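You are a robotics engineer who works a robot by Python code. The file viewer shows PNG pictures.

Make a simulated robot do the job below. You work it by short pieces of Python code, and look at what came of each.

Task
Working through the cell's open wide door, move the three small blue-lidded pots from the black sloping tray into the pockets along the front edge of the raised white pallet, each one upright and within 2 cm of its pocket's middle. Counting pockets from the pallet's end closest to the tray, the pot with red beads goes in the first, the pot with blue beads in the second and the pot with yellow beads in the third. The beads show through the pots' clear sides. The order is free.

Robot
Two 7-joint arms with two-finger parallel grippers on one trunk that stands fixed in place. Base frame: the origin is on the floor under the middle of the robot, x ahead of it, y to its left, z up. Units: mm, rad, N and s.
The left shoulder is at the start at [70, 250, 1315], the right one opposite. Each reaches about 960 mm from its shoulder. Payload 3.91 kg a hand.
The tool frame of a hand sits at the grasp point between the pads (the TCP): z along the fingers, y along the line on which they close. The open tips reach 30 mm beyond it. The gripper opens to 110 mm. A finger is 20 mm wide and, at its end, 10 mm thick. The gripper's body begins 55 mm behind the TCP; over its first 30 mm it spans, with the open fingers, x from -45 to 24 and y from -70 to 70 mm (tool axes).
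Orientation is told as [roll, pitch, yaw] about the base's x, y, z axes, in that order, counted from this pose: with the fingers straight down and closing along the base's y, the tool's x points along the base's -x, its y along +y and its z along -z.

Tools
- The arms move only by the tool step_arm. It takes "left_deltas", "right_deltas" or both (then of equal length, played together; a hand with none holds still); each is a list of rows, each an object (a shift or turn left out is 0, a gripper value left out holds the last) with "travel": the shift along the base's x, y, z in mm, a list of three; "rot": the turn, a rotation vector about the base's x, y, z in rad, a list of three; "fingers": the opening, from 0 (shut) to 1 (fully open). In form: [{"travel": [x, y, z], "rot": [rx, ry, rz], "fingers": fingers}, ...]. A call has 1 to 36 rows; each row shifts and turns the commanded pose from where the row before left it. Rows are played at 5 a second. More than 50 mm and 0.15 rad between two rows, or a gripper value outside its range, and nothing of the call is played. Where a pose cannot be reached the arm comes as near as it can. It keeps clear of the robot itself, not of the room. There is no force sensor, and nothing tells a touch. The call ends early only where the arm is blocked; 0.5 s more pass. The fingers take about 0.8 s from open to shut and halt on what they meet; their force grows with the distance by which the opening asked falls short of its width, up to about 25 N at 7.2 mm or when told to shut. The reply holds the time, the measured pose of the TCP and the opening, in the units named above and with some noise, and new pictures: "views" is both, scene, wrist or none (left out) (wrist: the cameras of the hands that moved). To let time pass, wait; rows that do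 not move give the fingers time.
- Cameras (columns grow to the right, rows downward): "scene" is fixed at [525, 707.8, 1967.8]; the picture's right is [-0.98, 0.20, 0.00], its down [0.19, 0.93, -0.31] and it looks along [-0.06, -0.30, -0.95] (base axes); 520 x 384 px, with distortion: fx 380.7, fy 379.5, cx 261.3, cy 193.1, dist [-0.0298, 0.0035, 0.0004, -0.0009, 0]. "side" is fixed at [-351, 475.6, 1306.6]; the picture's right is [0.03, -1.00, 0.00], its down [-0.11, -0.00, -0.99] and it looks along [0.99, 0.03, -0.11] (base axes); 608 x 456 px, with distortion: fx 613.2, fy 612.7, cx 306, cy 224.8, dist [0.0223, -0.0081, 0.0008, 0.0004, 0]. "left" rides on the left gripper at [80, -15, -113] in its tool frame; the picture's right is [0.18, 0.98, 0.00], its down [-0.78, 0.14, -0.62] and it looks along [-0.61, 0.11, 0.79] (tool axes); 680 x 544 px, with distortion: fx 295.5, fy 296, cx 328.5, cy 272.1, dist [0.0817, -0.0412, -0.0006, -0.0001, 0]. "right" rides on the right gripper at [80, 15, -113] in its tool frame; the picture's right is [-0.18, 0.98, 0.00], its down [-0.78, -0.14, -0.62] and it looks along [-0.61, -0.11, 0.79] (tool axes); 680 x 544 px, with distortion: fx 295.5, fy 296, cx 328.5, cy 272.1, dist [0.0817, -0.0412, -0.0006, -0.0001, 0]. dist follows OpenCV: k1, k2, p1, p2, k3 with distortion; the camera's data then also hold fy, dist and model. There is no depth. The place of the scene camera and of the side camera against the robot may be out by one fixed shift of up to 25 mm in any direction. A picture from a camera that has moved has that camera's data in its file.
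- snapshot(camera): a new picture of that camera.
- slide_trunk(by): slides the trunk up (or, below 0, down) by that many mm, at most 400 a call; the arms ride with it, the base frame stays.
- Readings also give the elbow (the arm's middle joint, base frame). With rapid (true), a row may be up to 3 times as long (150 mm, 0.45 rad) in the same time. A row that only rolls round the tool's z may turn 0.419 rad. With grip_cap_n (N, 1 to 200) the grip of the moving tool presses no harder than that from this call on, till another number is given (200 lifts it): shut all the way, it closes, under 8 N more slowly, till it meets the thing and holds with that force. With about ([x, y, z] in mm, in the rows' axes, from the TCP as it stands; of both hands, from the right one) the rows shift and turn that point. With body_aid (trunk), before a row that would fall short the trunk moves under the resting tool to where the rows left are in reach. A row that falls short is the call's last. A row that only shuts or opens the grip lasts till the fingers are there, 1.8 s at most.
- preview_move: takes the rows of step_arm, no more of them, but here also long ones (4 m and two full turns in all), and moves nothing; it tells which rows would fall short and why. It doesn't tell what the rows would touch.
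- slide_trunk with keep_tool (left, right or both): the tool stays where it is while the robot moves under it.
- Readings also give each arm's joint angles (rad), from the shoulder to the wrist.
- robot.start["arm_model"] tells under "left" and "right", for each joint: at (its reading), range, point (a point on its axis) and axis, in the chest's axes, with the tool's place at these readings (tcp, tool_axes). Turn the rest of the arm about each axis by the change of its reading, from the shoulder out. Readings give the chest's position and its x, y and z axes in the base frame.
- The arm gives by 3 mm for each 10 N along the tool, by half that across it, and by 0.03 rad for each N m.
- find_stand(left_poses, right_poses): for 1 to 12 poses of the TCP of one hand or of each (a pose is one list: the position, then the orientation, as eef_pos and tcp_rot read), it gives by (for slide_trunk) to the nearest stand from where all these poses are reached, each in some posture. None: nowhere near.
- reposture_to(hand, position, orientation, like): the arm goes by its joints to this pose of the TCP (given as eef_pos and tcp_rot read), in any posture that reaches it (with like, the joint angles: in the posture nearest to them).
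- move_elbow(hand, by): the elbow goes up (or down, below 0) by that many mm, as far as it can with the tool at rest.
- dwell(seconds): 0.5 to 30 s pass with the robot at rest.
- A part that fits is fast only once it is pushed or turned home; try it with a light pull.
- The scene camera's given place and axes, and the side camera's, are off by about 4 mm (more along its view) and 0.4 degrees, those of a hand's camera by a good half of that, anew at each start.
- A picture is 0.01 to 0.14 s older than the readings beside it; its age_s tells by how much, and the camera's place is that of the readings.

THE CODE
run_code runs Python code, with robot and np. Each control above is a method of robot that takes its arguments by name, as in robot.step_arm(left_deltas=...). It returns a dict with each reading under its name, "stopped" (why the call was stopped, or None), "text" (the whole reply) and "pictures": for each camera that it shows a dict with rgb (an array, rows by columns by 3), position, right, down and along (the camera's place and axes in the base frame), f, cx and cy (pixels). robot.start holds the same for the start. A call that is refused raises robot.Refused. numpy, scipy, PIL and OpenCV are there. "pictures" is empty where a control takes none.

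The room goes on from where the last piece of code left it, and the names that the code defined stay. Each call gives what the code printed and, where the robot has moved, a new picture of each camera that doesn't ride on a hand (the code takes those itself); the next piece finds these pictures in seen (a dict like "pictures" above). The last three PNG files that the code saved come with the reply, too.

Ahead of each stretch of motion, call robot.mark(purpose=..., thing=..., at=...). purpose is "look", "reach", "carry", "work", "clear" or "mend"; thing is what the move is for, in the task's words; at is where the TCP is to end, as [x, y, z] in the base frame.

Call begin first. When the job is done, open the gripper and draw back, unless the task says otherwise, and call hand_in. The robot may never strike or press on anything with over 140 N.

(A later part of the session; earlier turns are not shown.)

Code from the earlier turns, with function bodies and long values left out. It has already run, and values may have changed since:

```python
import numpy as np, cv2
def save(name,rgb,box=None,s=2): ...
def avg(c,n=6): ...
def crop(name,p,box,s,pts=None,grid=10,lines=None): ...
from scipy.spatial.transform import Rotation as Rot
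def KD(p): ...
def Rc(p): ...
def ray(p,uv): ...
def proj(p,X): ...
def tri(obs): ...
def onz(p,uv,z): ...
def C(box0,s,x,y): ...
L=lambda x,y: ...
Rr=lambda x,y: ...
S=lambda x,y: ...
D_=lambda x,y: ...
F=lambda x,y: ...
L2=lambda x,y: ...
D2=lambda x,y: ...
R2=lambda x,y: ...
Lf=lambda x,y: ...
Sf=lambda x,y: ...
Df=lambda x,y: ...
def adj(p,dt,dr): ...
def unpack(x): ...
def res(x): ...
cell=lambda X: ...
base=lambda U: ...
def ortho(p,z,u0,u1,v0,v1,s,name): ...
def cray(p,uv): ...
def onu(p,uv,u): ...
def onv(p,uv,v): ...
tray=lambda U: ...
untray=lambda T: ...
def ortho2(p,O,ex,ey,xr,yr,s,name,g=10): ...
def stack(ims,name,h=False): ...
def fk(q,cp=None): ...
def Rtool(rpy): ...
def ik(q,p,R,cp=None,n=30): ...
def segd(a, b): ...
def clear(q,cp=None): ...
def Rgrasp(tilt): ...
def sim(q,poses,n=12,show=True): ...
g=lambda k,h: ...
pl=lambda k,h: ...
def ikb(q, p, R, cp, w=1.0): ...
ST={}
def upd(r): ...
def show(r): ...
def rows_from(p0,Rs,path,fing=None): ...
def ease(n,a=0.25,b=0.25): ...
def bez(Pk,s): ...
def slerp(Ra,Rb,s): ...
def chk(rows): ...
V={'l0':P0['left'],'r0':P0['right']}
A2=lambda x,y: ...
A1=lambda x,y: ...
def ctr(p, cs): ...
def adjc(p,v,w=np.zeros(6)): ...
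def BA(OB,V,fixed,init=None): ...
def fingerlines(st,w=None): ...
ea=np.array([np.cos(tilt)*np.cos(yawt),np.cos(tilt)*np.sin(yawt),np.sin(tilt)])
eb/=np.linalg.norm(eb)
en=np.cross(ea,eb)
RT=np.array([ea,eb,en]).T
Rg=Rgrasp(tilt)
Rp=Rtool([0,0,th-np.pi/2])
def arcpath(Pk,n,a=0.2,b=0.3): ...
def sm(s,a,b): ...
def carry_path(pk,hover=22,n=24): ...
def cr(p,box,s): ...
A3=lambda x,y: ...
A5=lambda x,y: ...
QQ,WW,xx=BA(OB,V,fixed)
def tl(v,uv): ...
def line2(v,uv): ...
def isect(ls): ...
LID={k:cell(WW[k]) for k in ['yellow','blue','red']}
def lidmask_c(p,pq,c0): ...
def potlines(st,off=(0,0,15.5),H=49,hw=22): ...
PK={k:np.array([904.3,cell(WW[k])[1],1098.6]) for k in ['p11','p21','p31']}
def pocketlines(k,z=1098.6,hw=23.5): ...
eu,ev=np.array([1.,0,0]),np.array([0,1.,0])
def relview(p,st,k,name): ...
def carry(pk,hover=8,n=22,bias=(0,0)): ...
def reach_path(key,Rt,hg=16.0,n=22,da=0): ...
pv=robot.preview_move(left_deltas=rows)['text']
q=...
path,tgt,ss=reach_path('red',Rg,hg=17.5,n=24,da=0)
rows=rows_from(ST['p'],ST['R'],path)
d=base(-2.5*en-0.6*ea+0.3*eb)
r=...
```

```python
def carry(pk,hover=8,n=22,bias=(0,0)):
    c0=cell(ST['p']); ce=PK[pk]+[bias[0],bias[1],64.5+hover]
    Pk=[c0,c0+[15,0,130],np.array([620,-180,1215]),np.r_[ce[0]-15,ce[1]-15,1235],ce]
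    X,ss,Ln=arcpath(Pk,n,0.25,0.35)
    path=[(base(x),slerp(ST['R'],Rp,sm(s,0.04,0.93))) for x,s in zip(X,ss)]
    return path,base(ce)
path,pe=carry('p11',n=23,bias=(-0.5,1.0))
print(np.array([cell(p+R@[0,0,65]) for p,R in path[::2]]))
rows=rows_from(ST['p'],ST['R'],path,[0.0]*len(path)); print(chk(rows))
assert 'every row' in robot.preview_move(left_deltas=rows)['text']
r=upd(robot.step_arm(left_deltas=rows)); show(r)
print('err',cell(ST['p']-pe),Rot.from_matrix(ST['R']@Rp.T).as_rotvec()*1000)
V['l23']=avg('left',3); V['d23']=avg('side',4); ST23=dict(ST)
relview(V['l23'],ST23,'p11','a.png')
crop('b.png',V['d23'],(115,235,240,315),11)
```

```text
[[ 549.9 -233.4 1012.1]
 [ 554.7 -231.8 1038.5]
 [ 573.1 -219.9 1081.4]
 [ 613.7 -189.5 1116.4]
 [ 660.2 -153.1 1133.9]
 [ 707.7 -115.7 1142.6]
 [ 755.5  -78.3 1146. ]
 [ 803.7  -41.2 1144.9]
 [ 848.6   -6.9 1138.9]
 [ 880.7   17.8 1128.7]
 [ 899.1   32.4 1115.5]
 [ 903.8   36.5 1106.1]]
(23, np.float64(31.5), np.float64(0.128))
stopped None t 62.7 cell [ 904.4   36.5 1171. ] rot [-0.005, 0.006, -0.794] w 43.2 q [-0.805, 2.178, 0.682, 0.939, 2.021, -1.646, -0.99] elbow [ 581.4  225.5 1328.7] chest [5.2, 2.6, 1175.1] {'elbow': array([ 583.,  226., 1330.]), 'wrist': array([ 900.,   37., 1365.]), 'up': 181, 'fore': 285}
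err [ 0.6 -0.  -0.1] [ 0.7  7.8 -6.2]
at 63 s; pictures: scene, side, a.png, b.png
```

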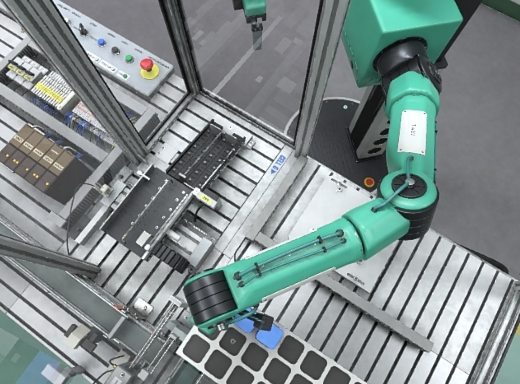

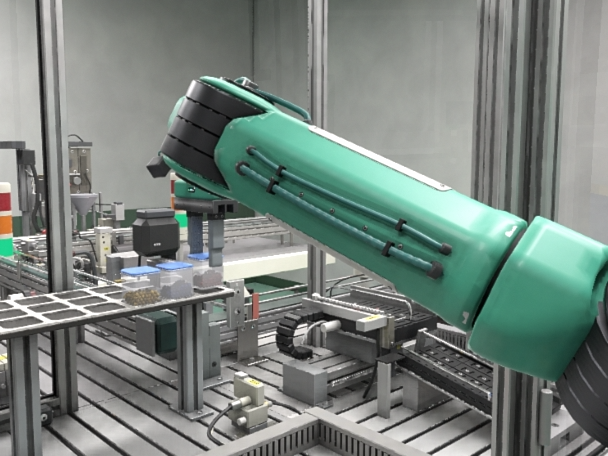

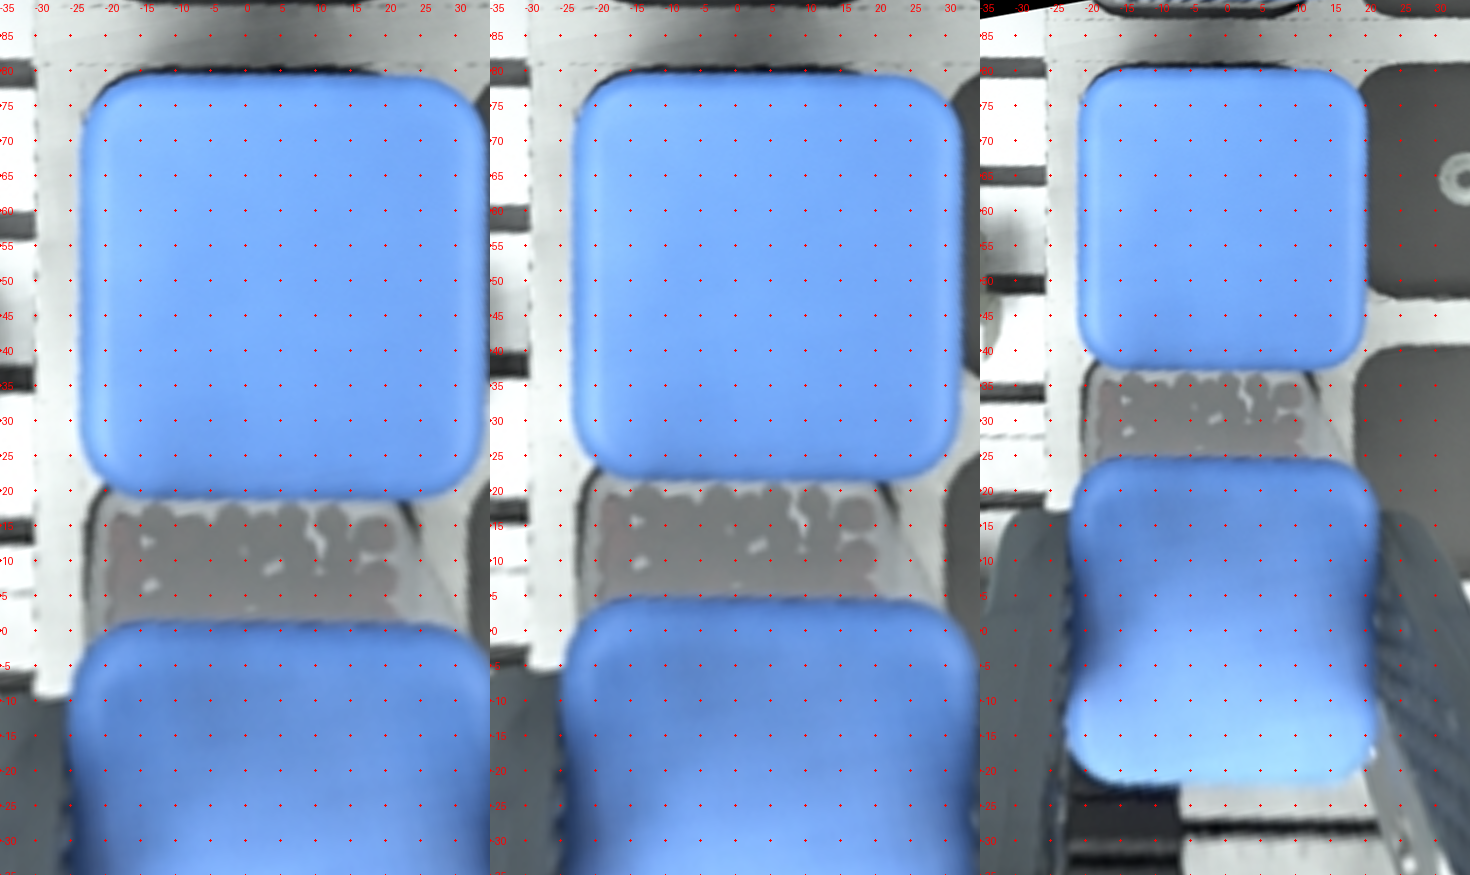

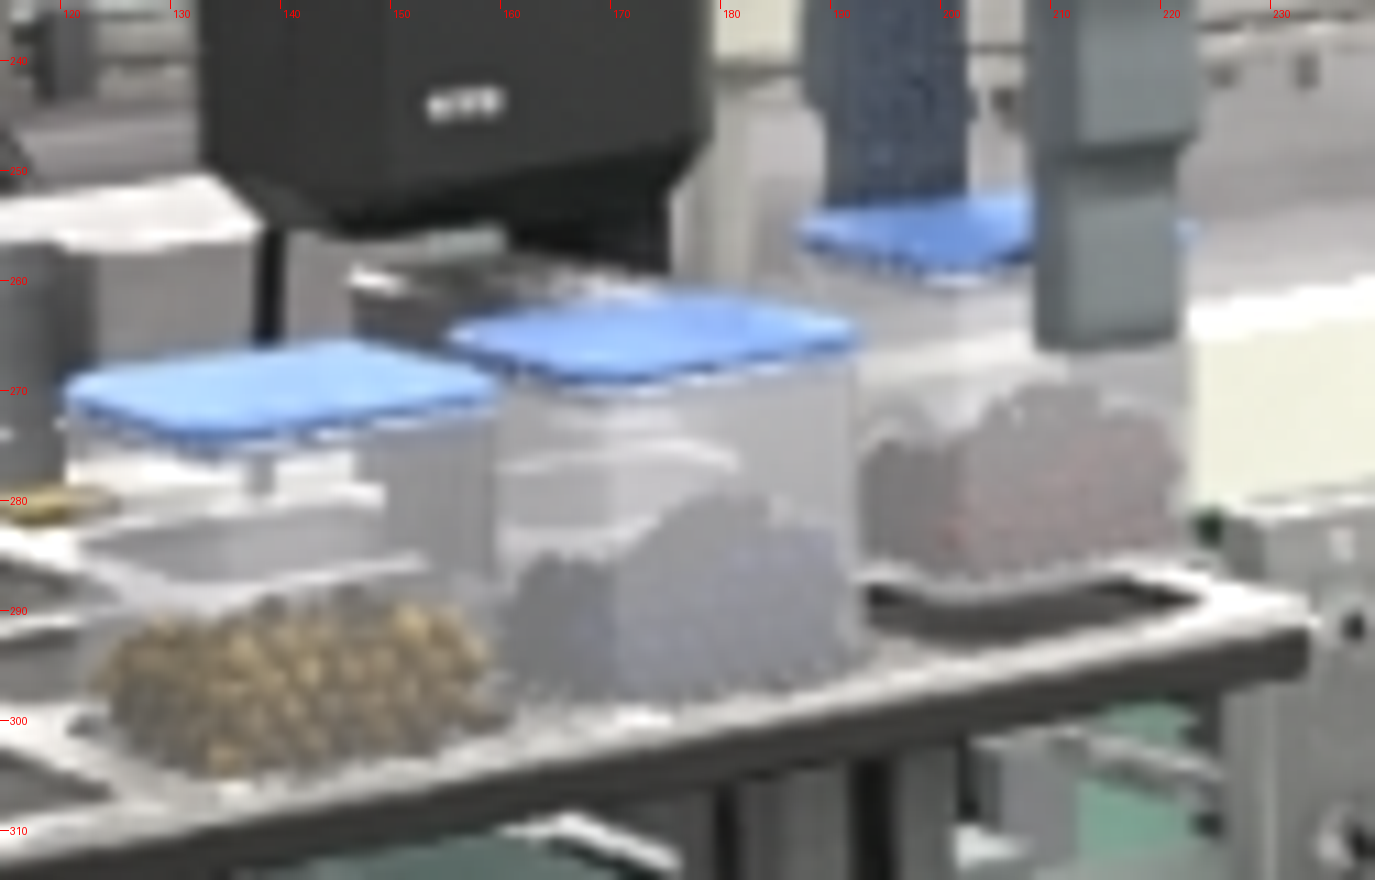

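```python
d=base([0.7,0.3,0])
r=upd(robot.step_arm(left_deltas=[{'travel':(d+[0,0,-3.5]).tolist(),'rot':[0,0,0.008]},{'travel':[0,0,-3.5]},{'travel':[0,0,-3]}])); show(r)
V['l24']=avg('left',3); V['d24']=avg('side',4); ST24=dict(ST)
relview(V['l24'],ST24,'p11','a.png')
crop('b.png',V['d24'],(115,235,240,315),11)
```

```text
stopped None t 63.8 cell [ 904.2   36.8 1160.6] rot [-0.006, 0.009, -0.784] w 43.2 q [-0.815, 2.171, 0.679, 0.949, 2.021, -1.63, -0.977] elbow [ 582.7  229.2 1325.3] chest [4.9, 2.3, 1175.2] {'elbow': array([ 584.,  227., 1326.]), 'wrist': array([ 901.,   37., 1355.]), 'up': 181, 'fore': 287}
at 64 s; pictures: scene, side, a.png, b.png
```

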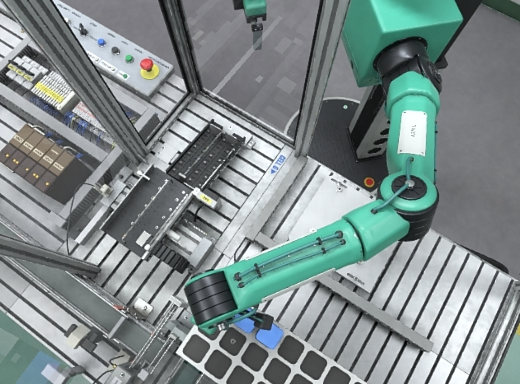

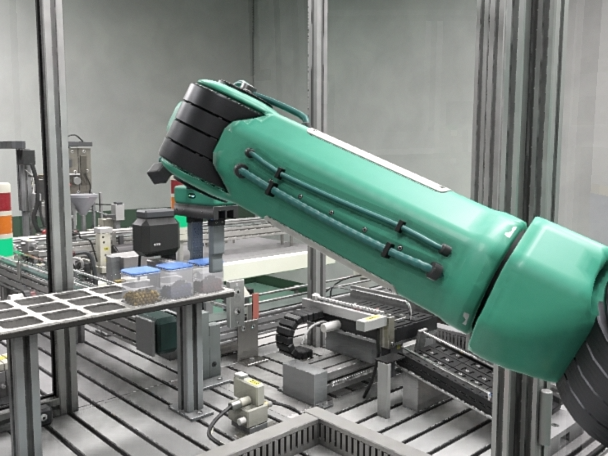

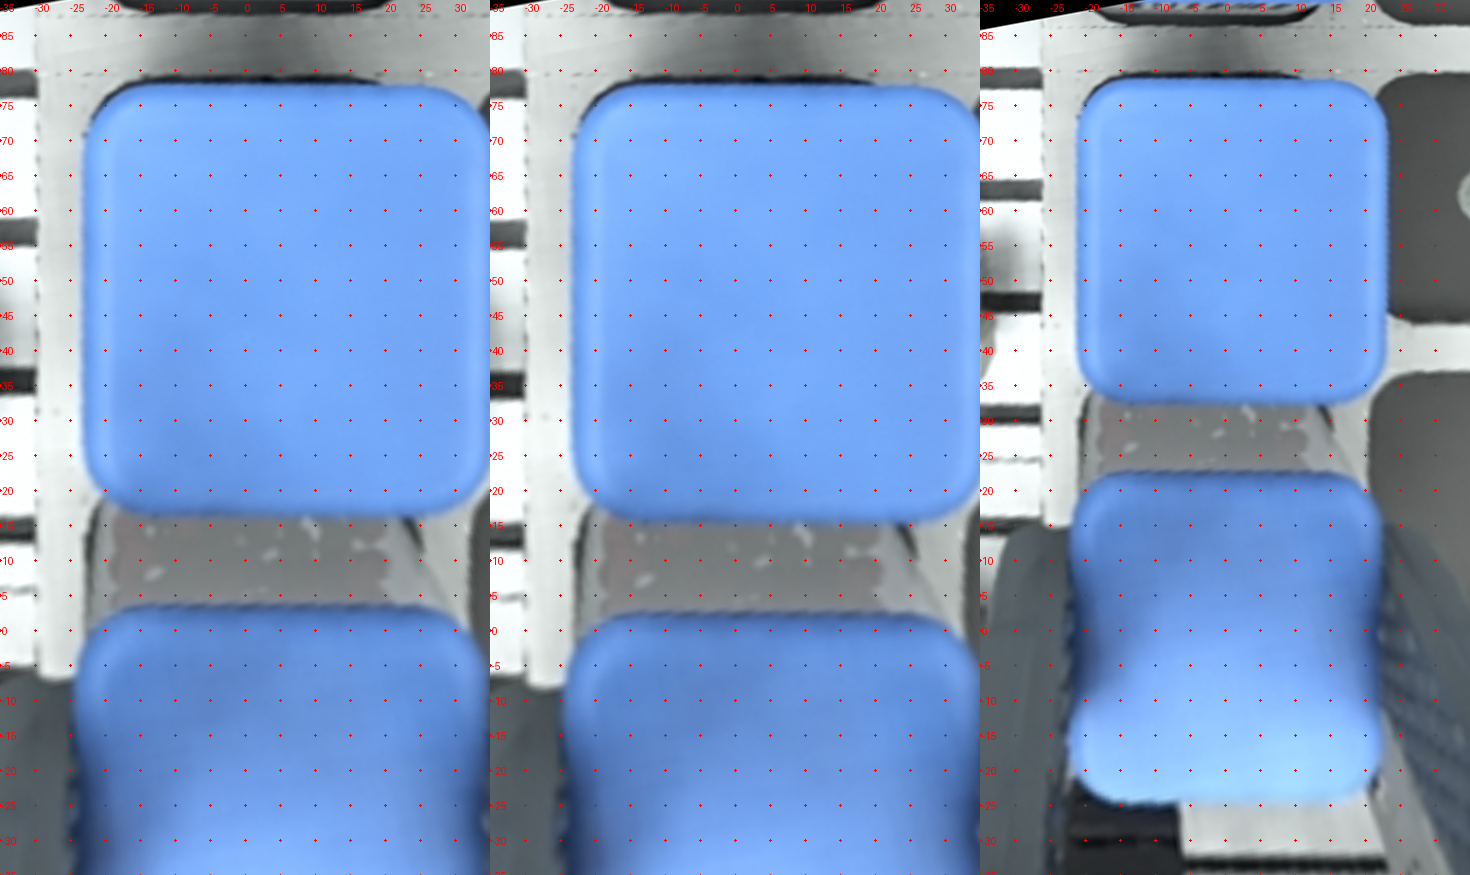

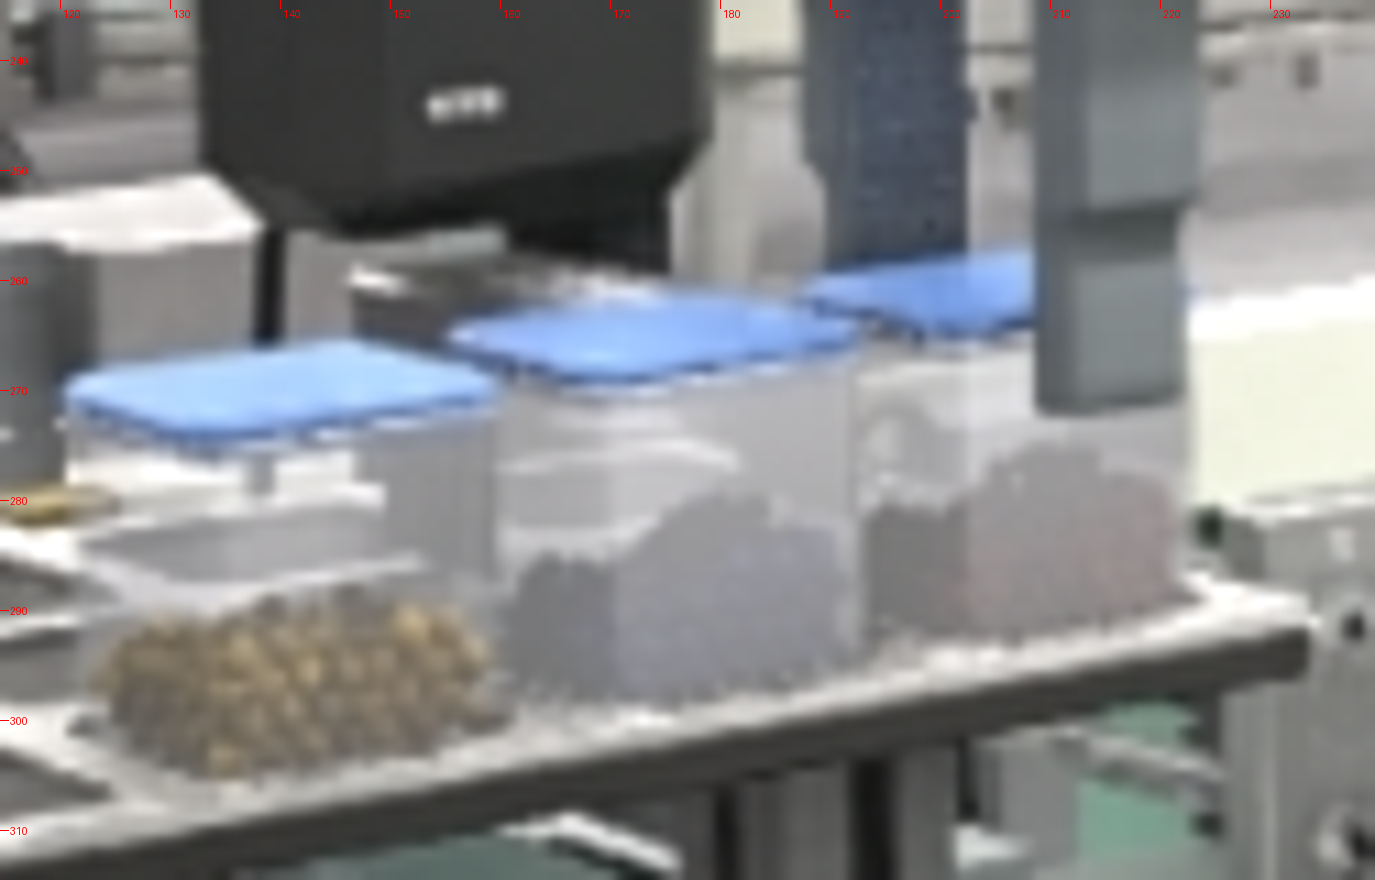

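```python
c0=cell(ST['p']); ce=np.array([700,90,1270.])
X,ss,Ln=arcpath([c0,c0+[0,0,90],c0+[-20,5,120],ce],12,0.3,0.3)
path=[(base(x),ST['R']) for x in X]
print(X[:5])
rows=[{'fingers':0.62}]+rows_from(ST['p'],ST['R'],path,[None,None,None,1.0]+[None]*8); print(chk(rows[1:]))
assert 'every row' in robot.preview_move(left_deltas=rows)['text']
robot.mark(purpose='clear',thing='pot with red beads',at=base(ce).tolist())
r=upd(robot.step_arm(left_deltas=rows)); show(r)
V['s25']=avg('scene',4); V['d25']=avg('side',4); V['l25']=avg('left',2)
crop('b.png',V['d25'],(105,235,245,320),10)
qs=dict(QQ['scene'],rgb=V['s25']['rgb'])
im=ortho2(qs,np.r_[PK['p21'][:2],1145.5],-ev,eu,(-100,100),(-45,45),6,'a.png',g=10)
a=np.array(ortho2(qs,np.r_[PK['p21'][:2],1145.5],-ev,eu,(-100,100),(-45,45),6,None,g=1000)).astype(int)
m=((a[...,2]-a[...,0])>55).astype(np.uint8); m=cv2.morphologyEx(m,cv2.MORPH_OPEN,np.ones((15,15)))
n,lab,stt,cen=cv2.connectedComponentsWithStats(m)
for i in range(1,n):
    u=PK['p21'][0]+45-cen[i][1]/6; v=PK['p21'][1]-(cen[i][0]/6-100)
    k=min(PK,key=lambda k:abs(PK[k][1]-v)); print(k,'lid offset',np.array([u,v])-PK[k][:2],'size',stt[i,2:4]/6)
stack([cr(V['scene'],(0,0,520,384),1.5),cr(V['s25'],(0,0,520,384),1.5)],'c.png',h=True)
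```

```text
[[ 904.1   36.8 1167.1]
 [ 903.6   36.9 1182.5]
 [ 900.8   37.7 1206.6]
 [ 889.3   40.6 1235.9]
 [ 865.9   46.7 1256. ]]
(12, np.float64(31.8), np.float64(0.0))
stopped None t 67.1 cell [ 700.5   90.4 1270.3] rot [-0.005, 0.006, -0.783] w 109.8 q [0.086, 2.077, 0.195, 1.648, 2.108, -1.791, -0.618] elbow [ 474.1  374.6 1372.9] chest [4.0, 1.9, 1173.7] {'elbow': array([ 473.,  372., 1372.]), 'wrist': array([ 696.,   91., 1462.]), 'up': 216, 'fore': 273}
p21 lid offset [-0.5  0.8] size [47.5 45.3]
p31 lid offset [-1.2  0.7] size [47.5 45.5]
p11 lid offset [-1.2  1.7] size [46.8 45. ]
at 67 s; pictures: scene, side, b.png, a.png, c.png
```

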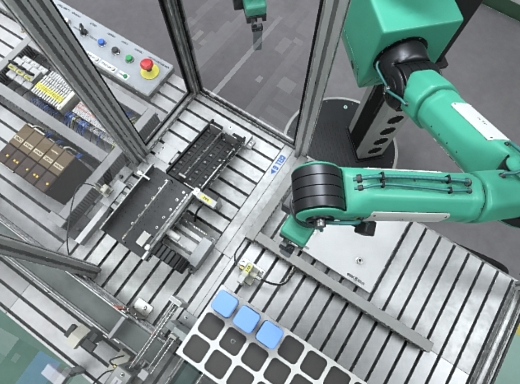

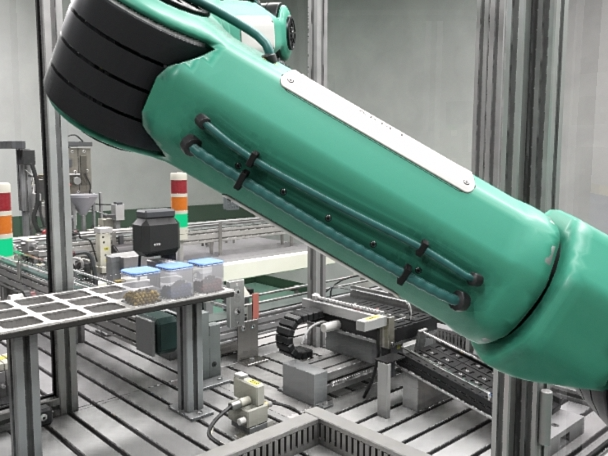

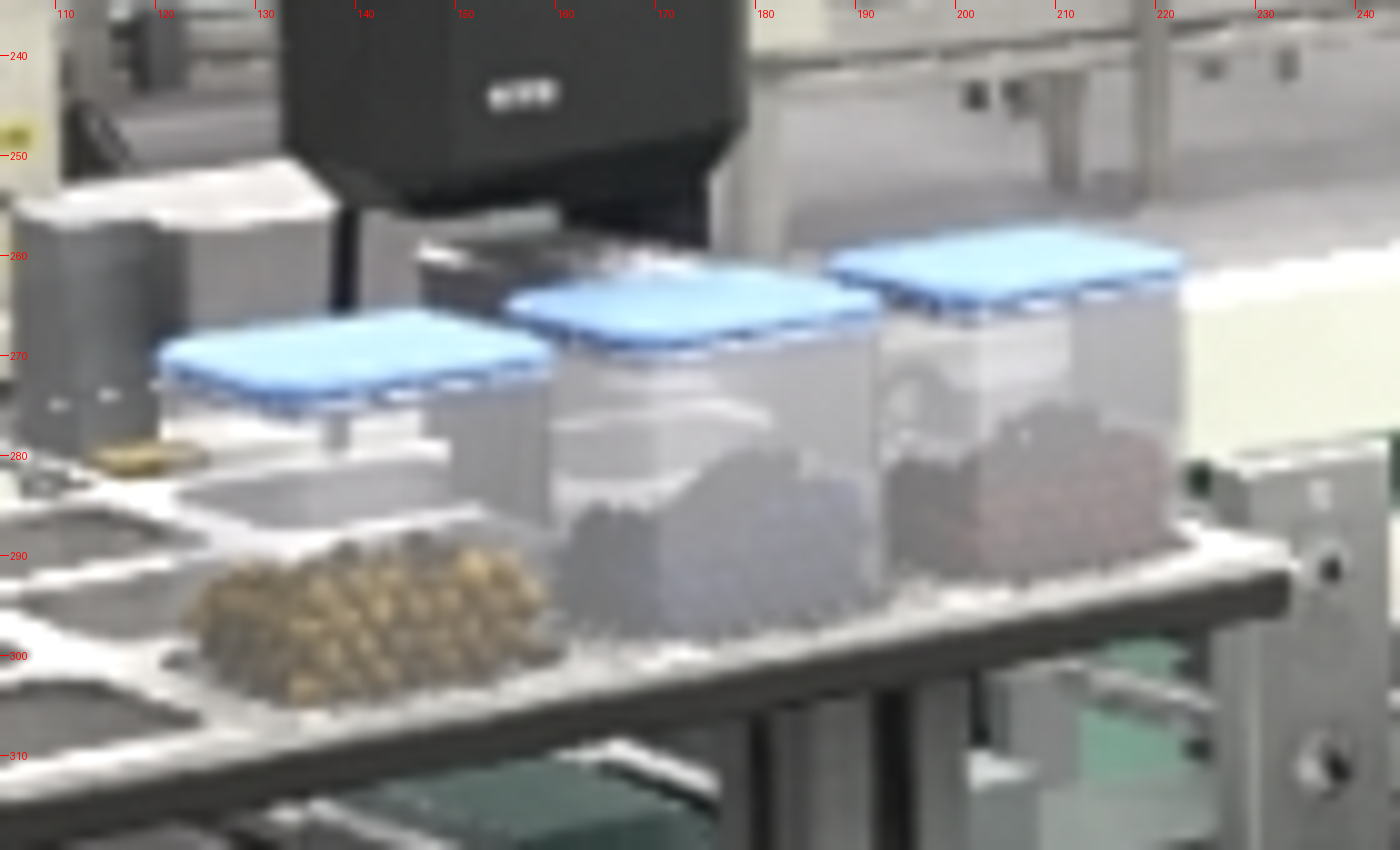

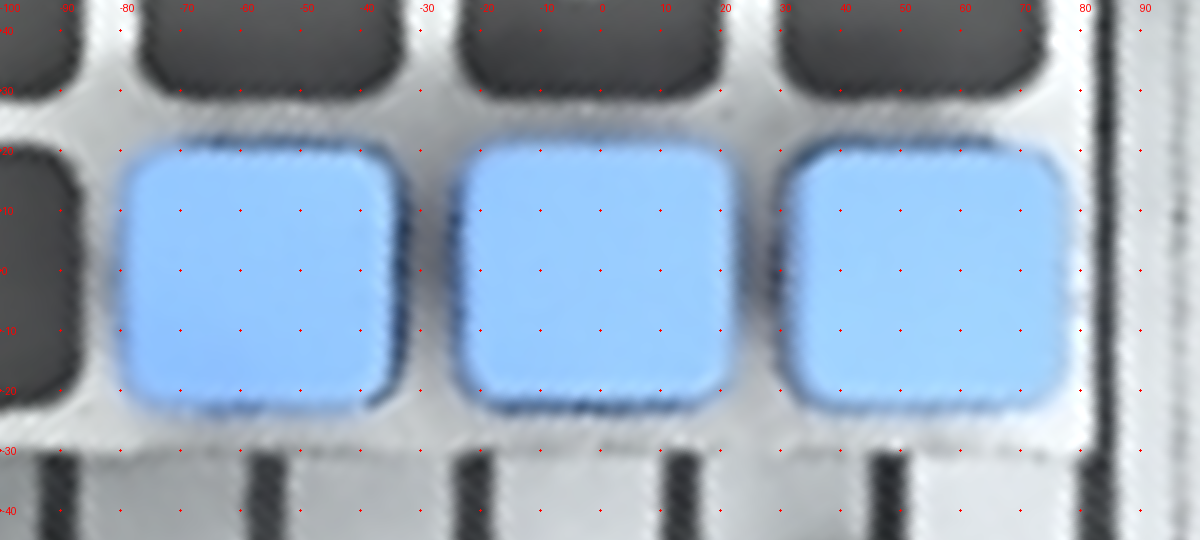

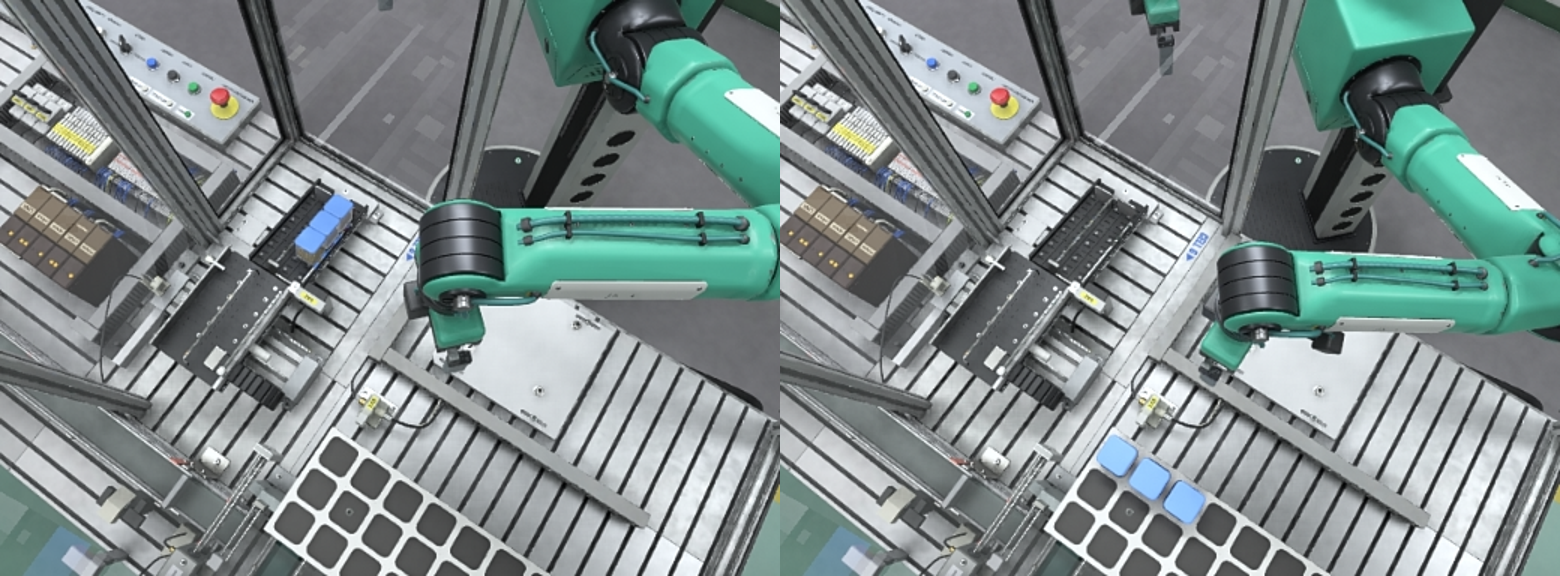

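Request:
hand_in()

```text
Handed in.
```

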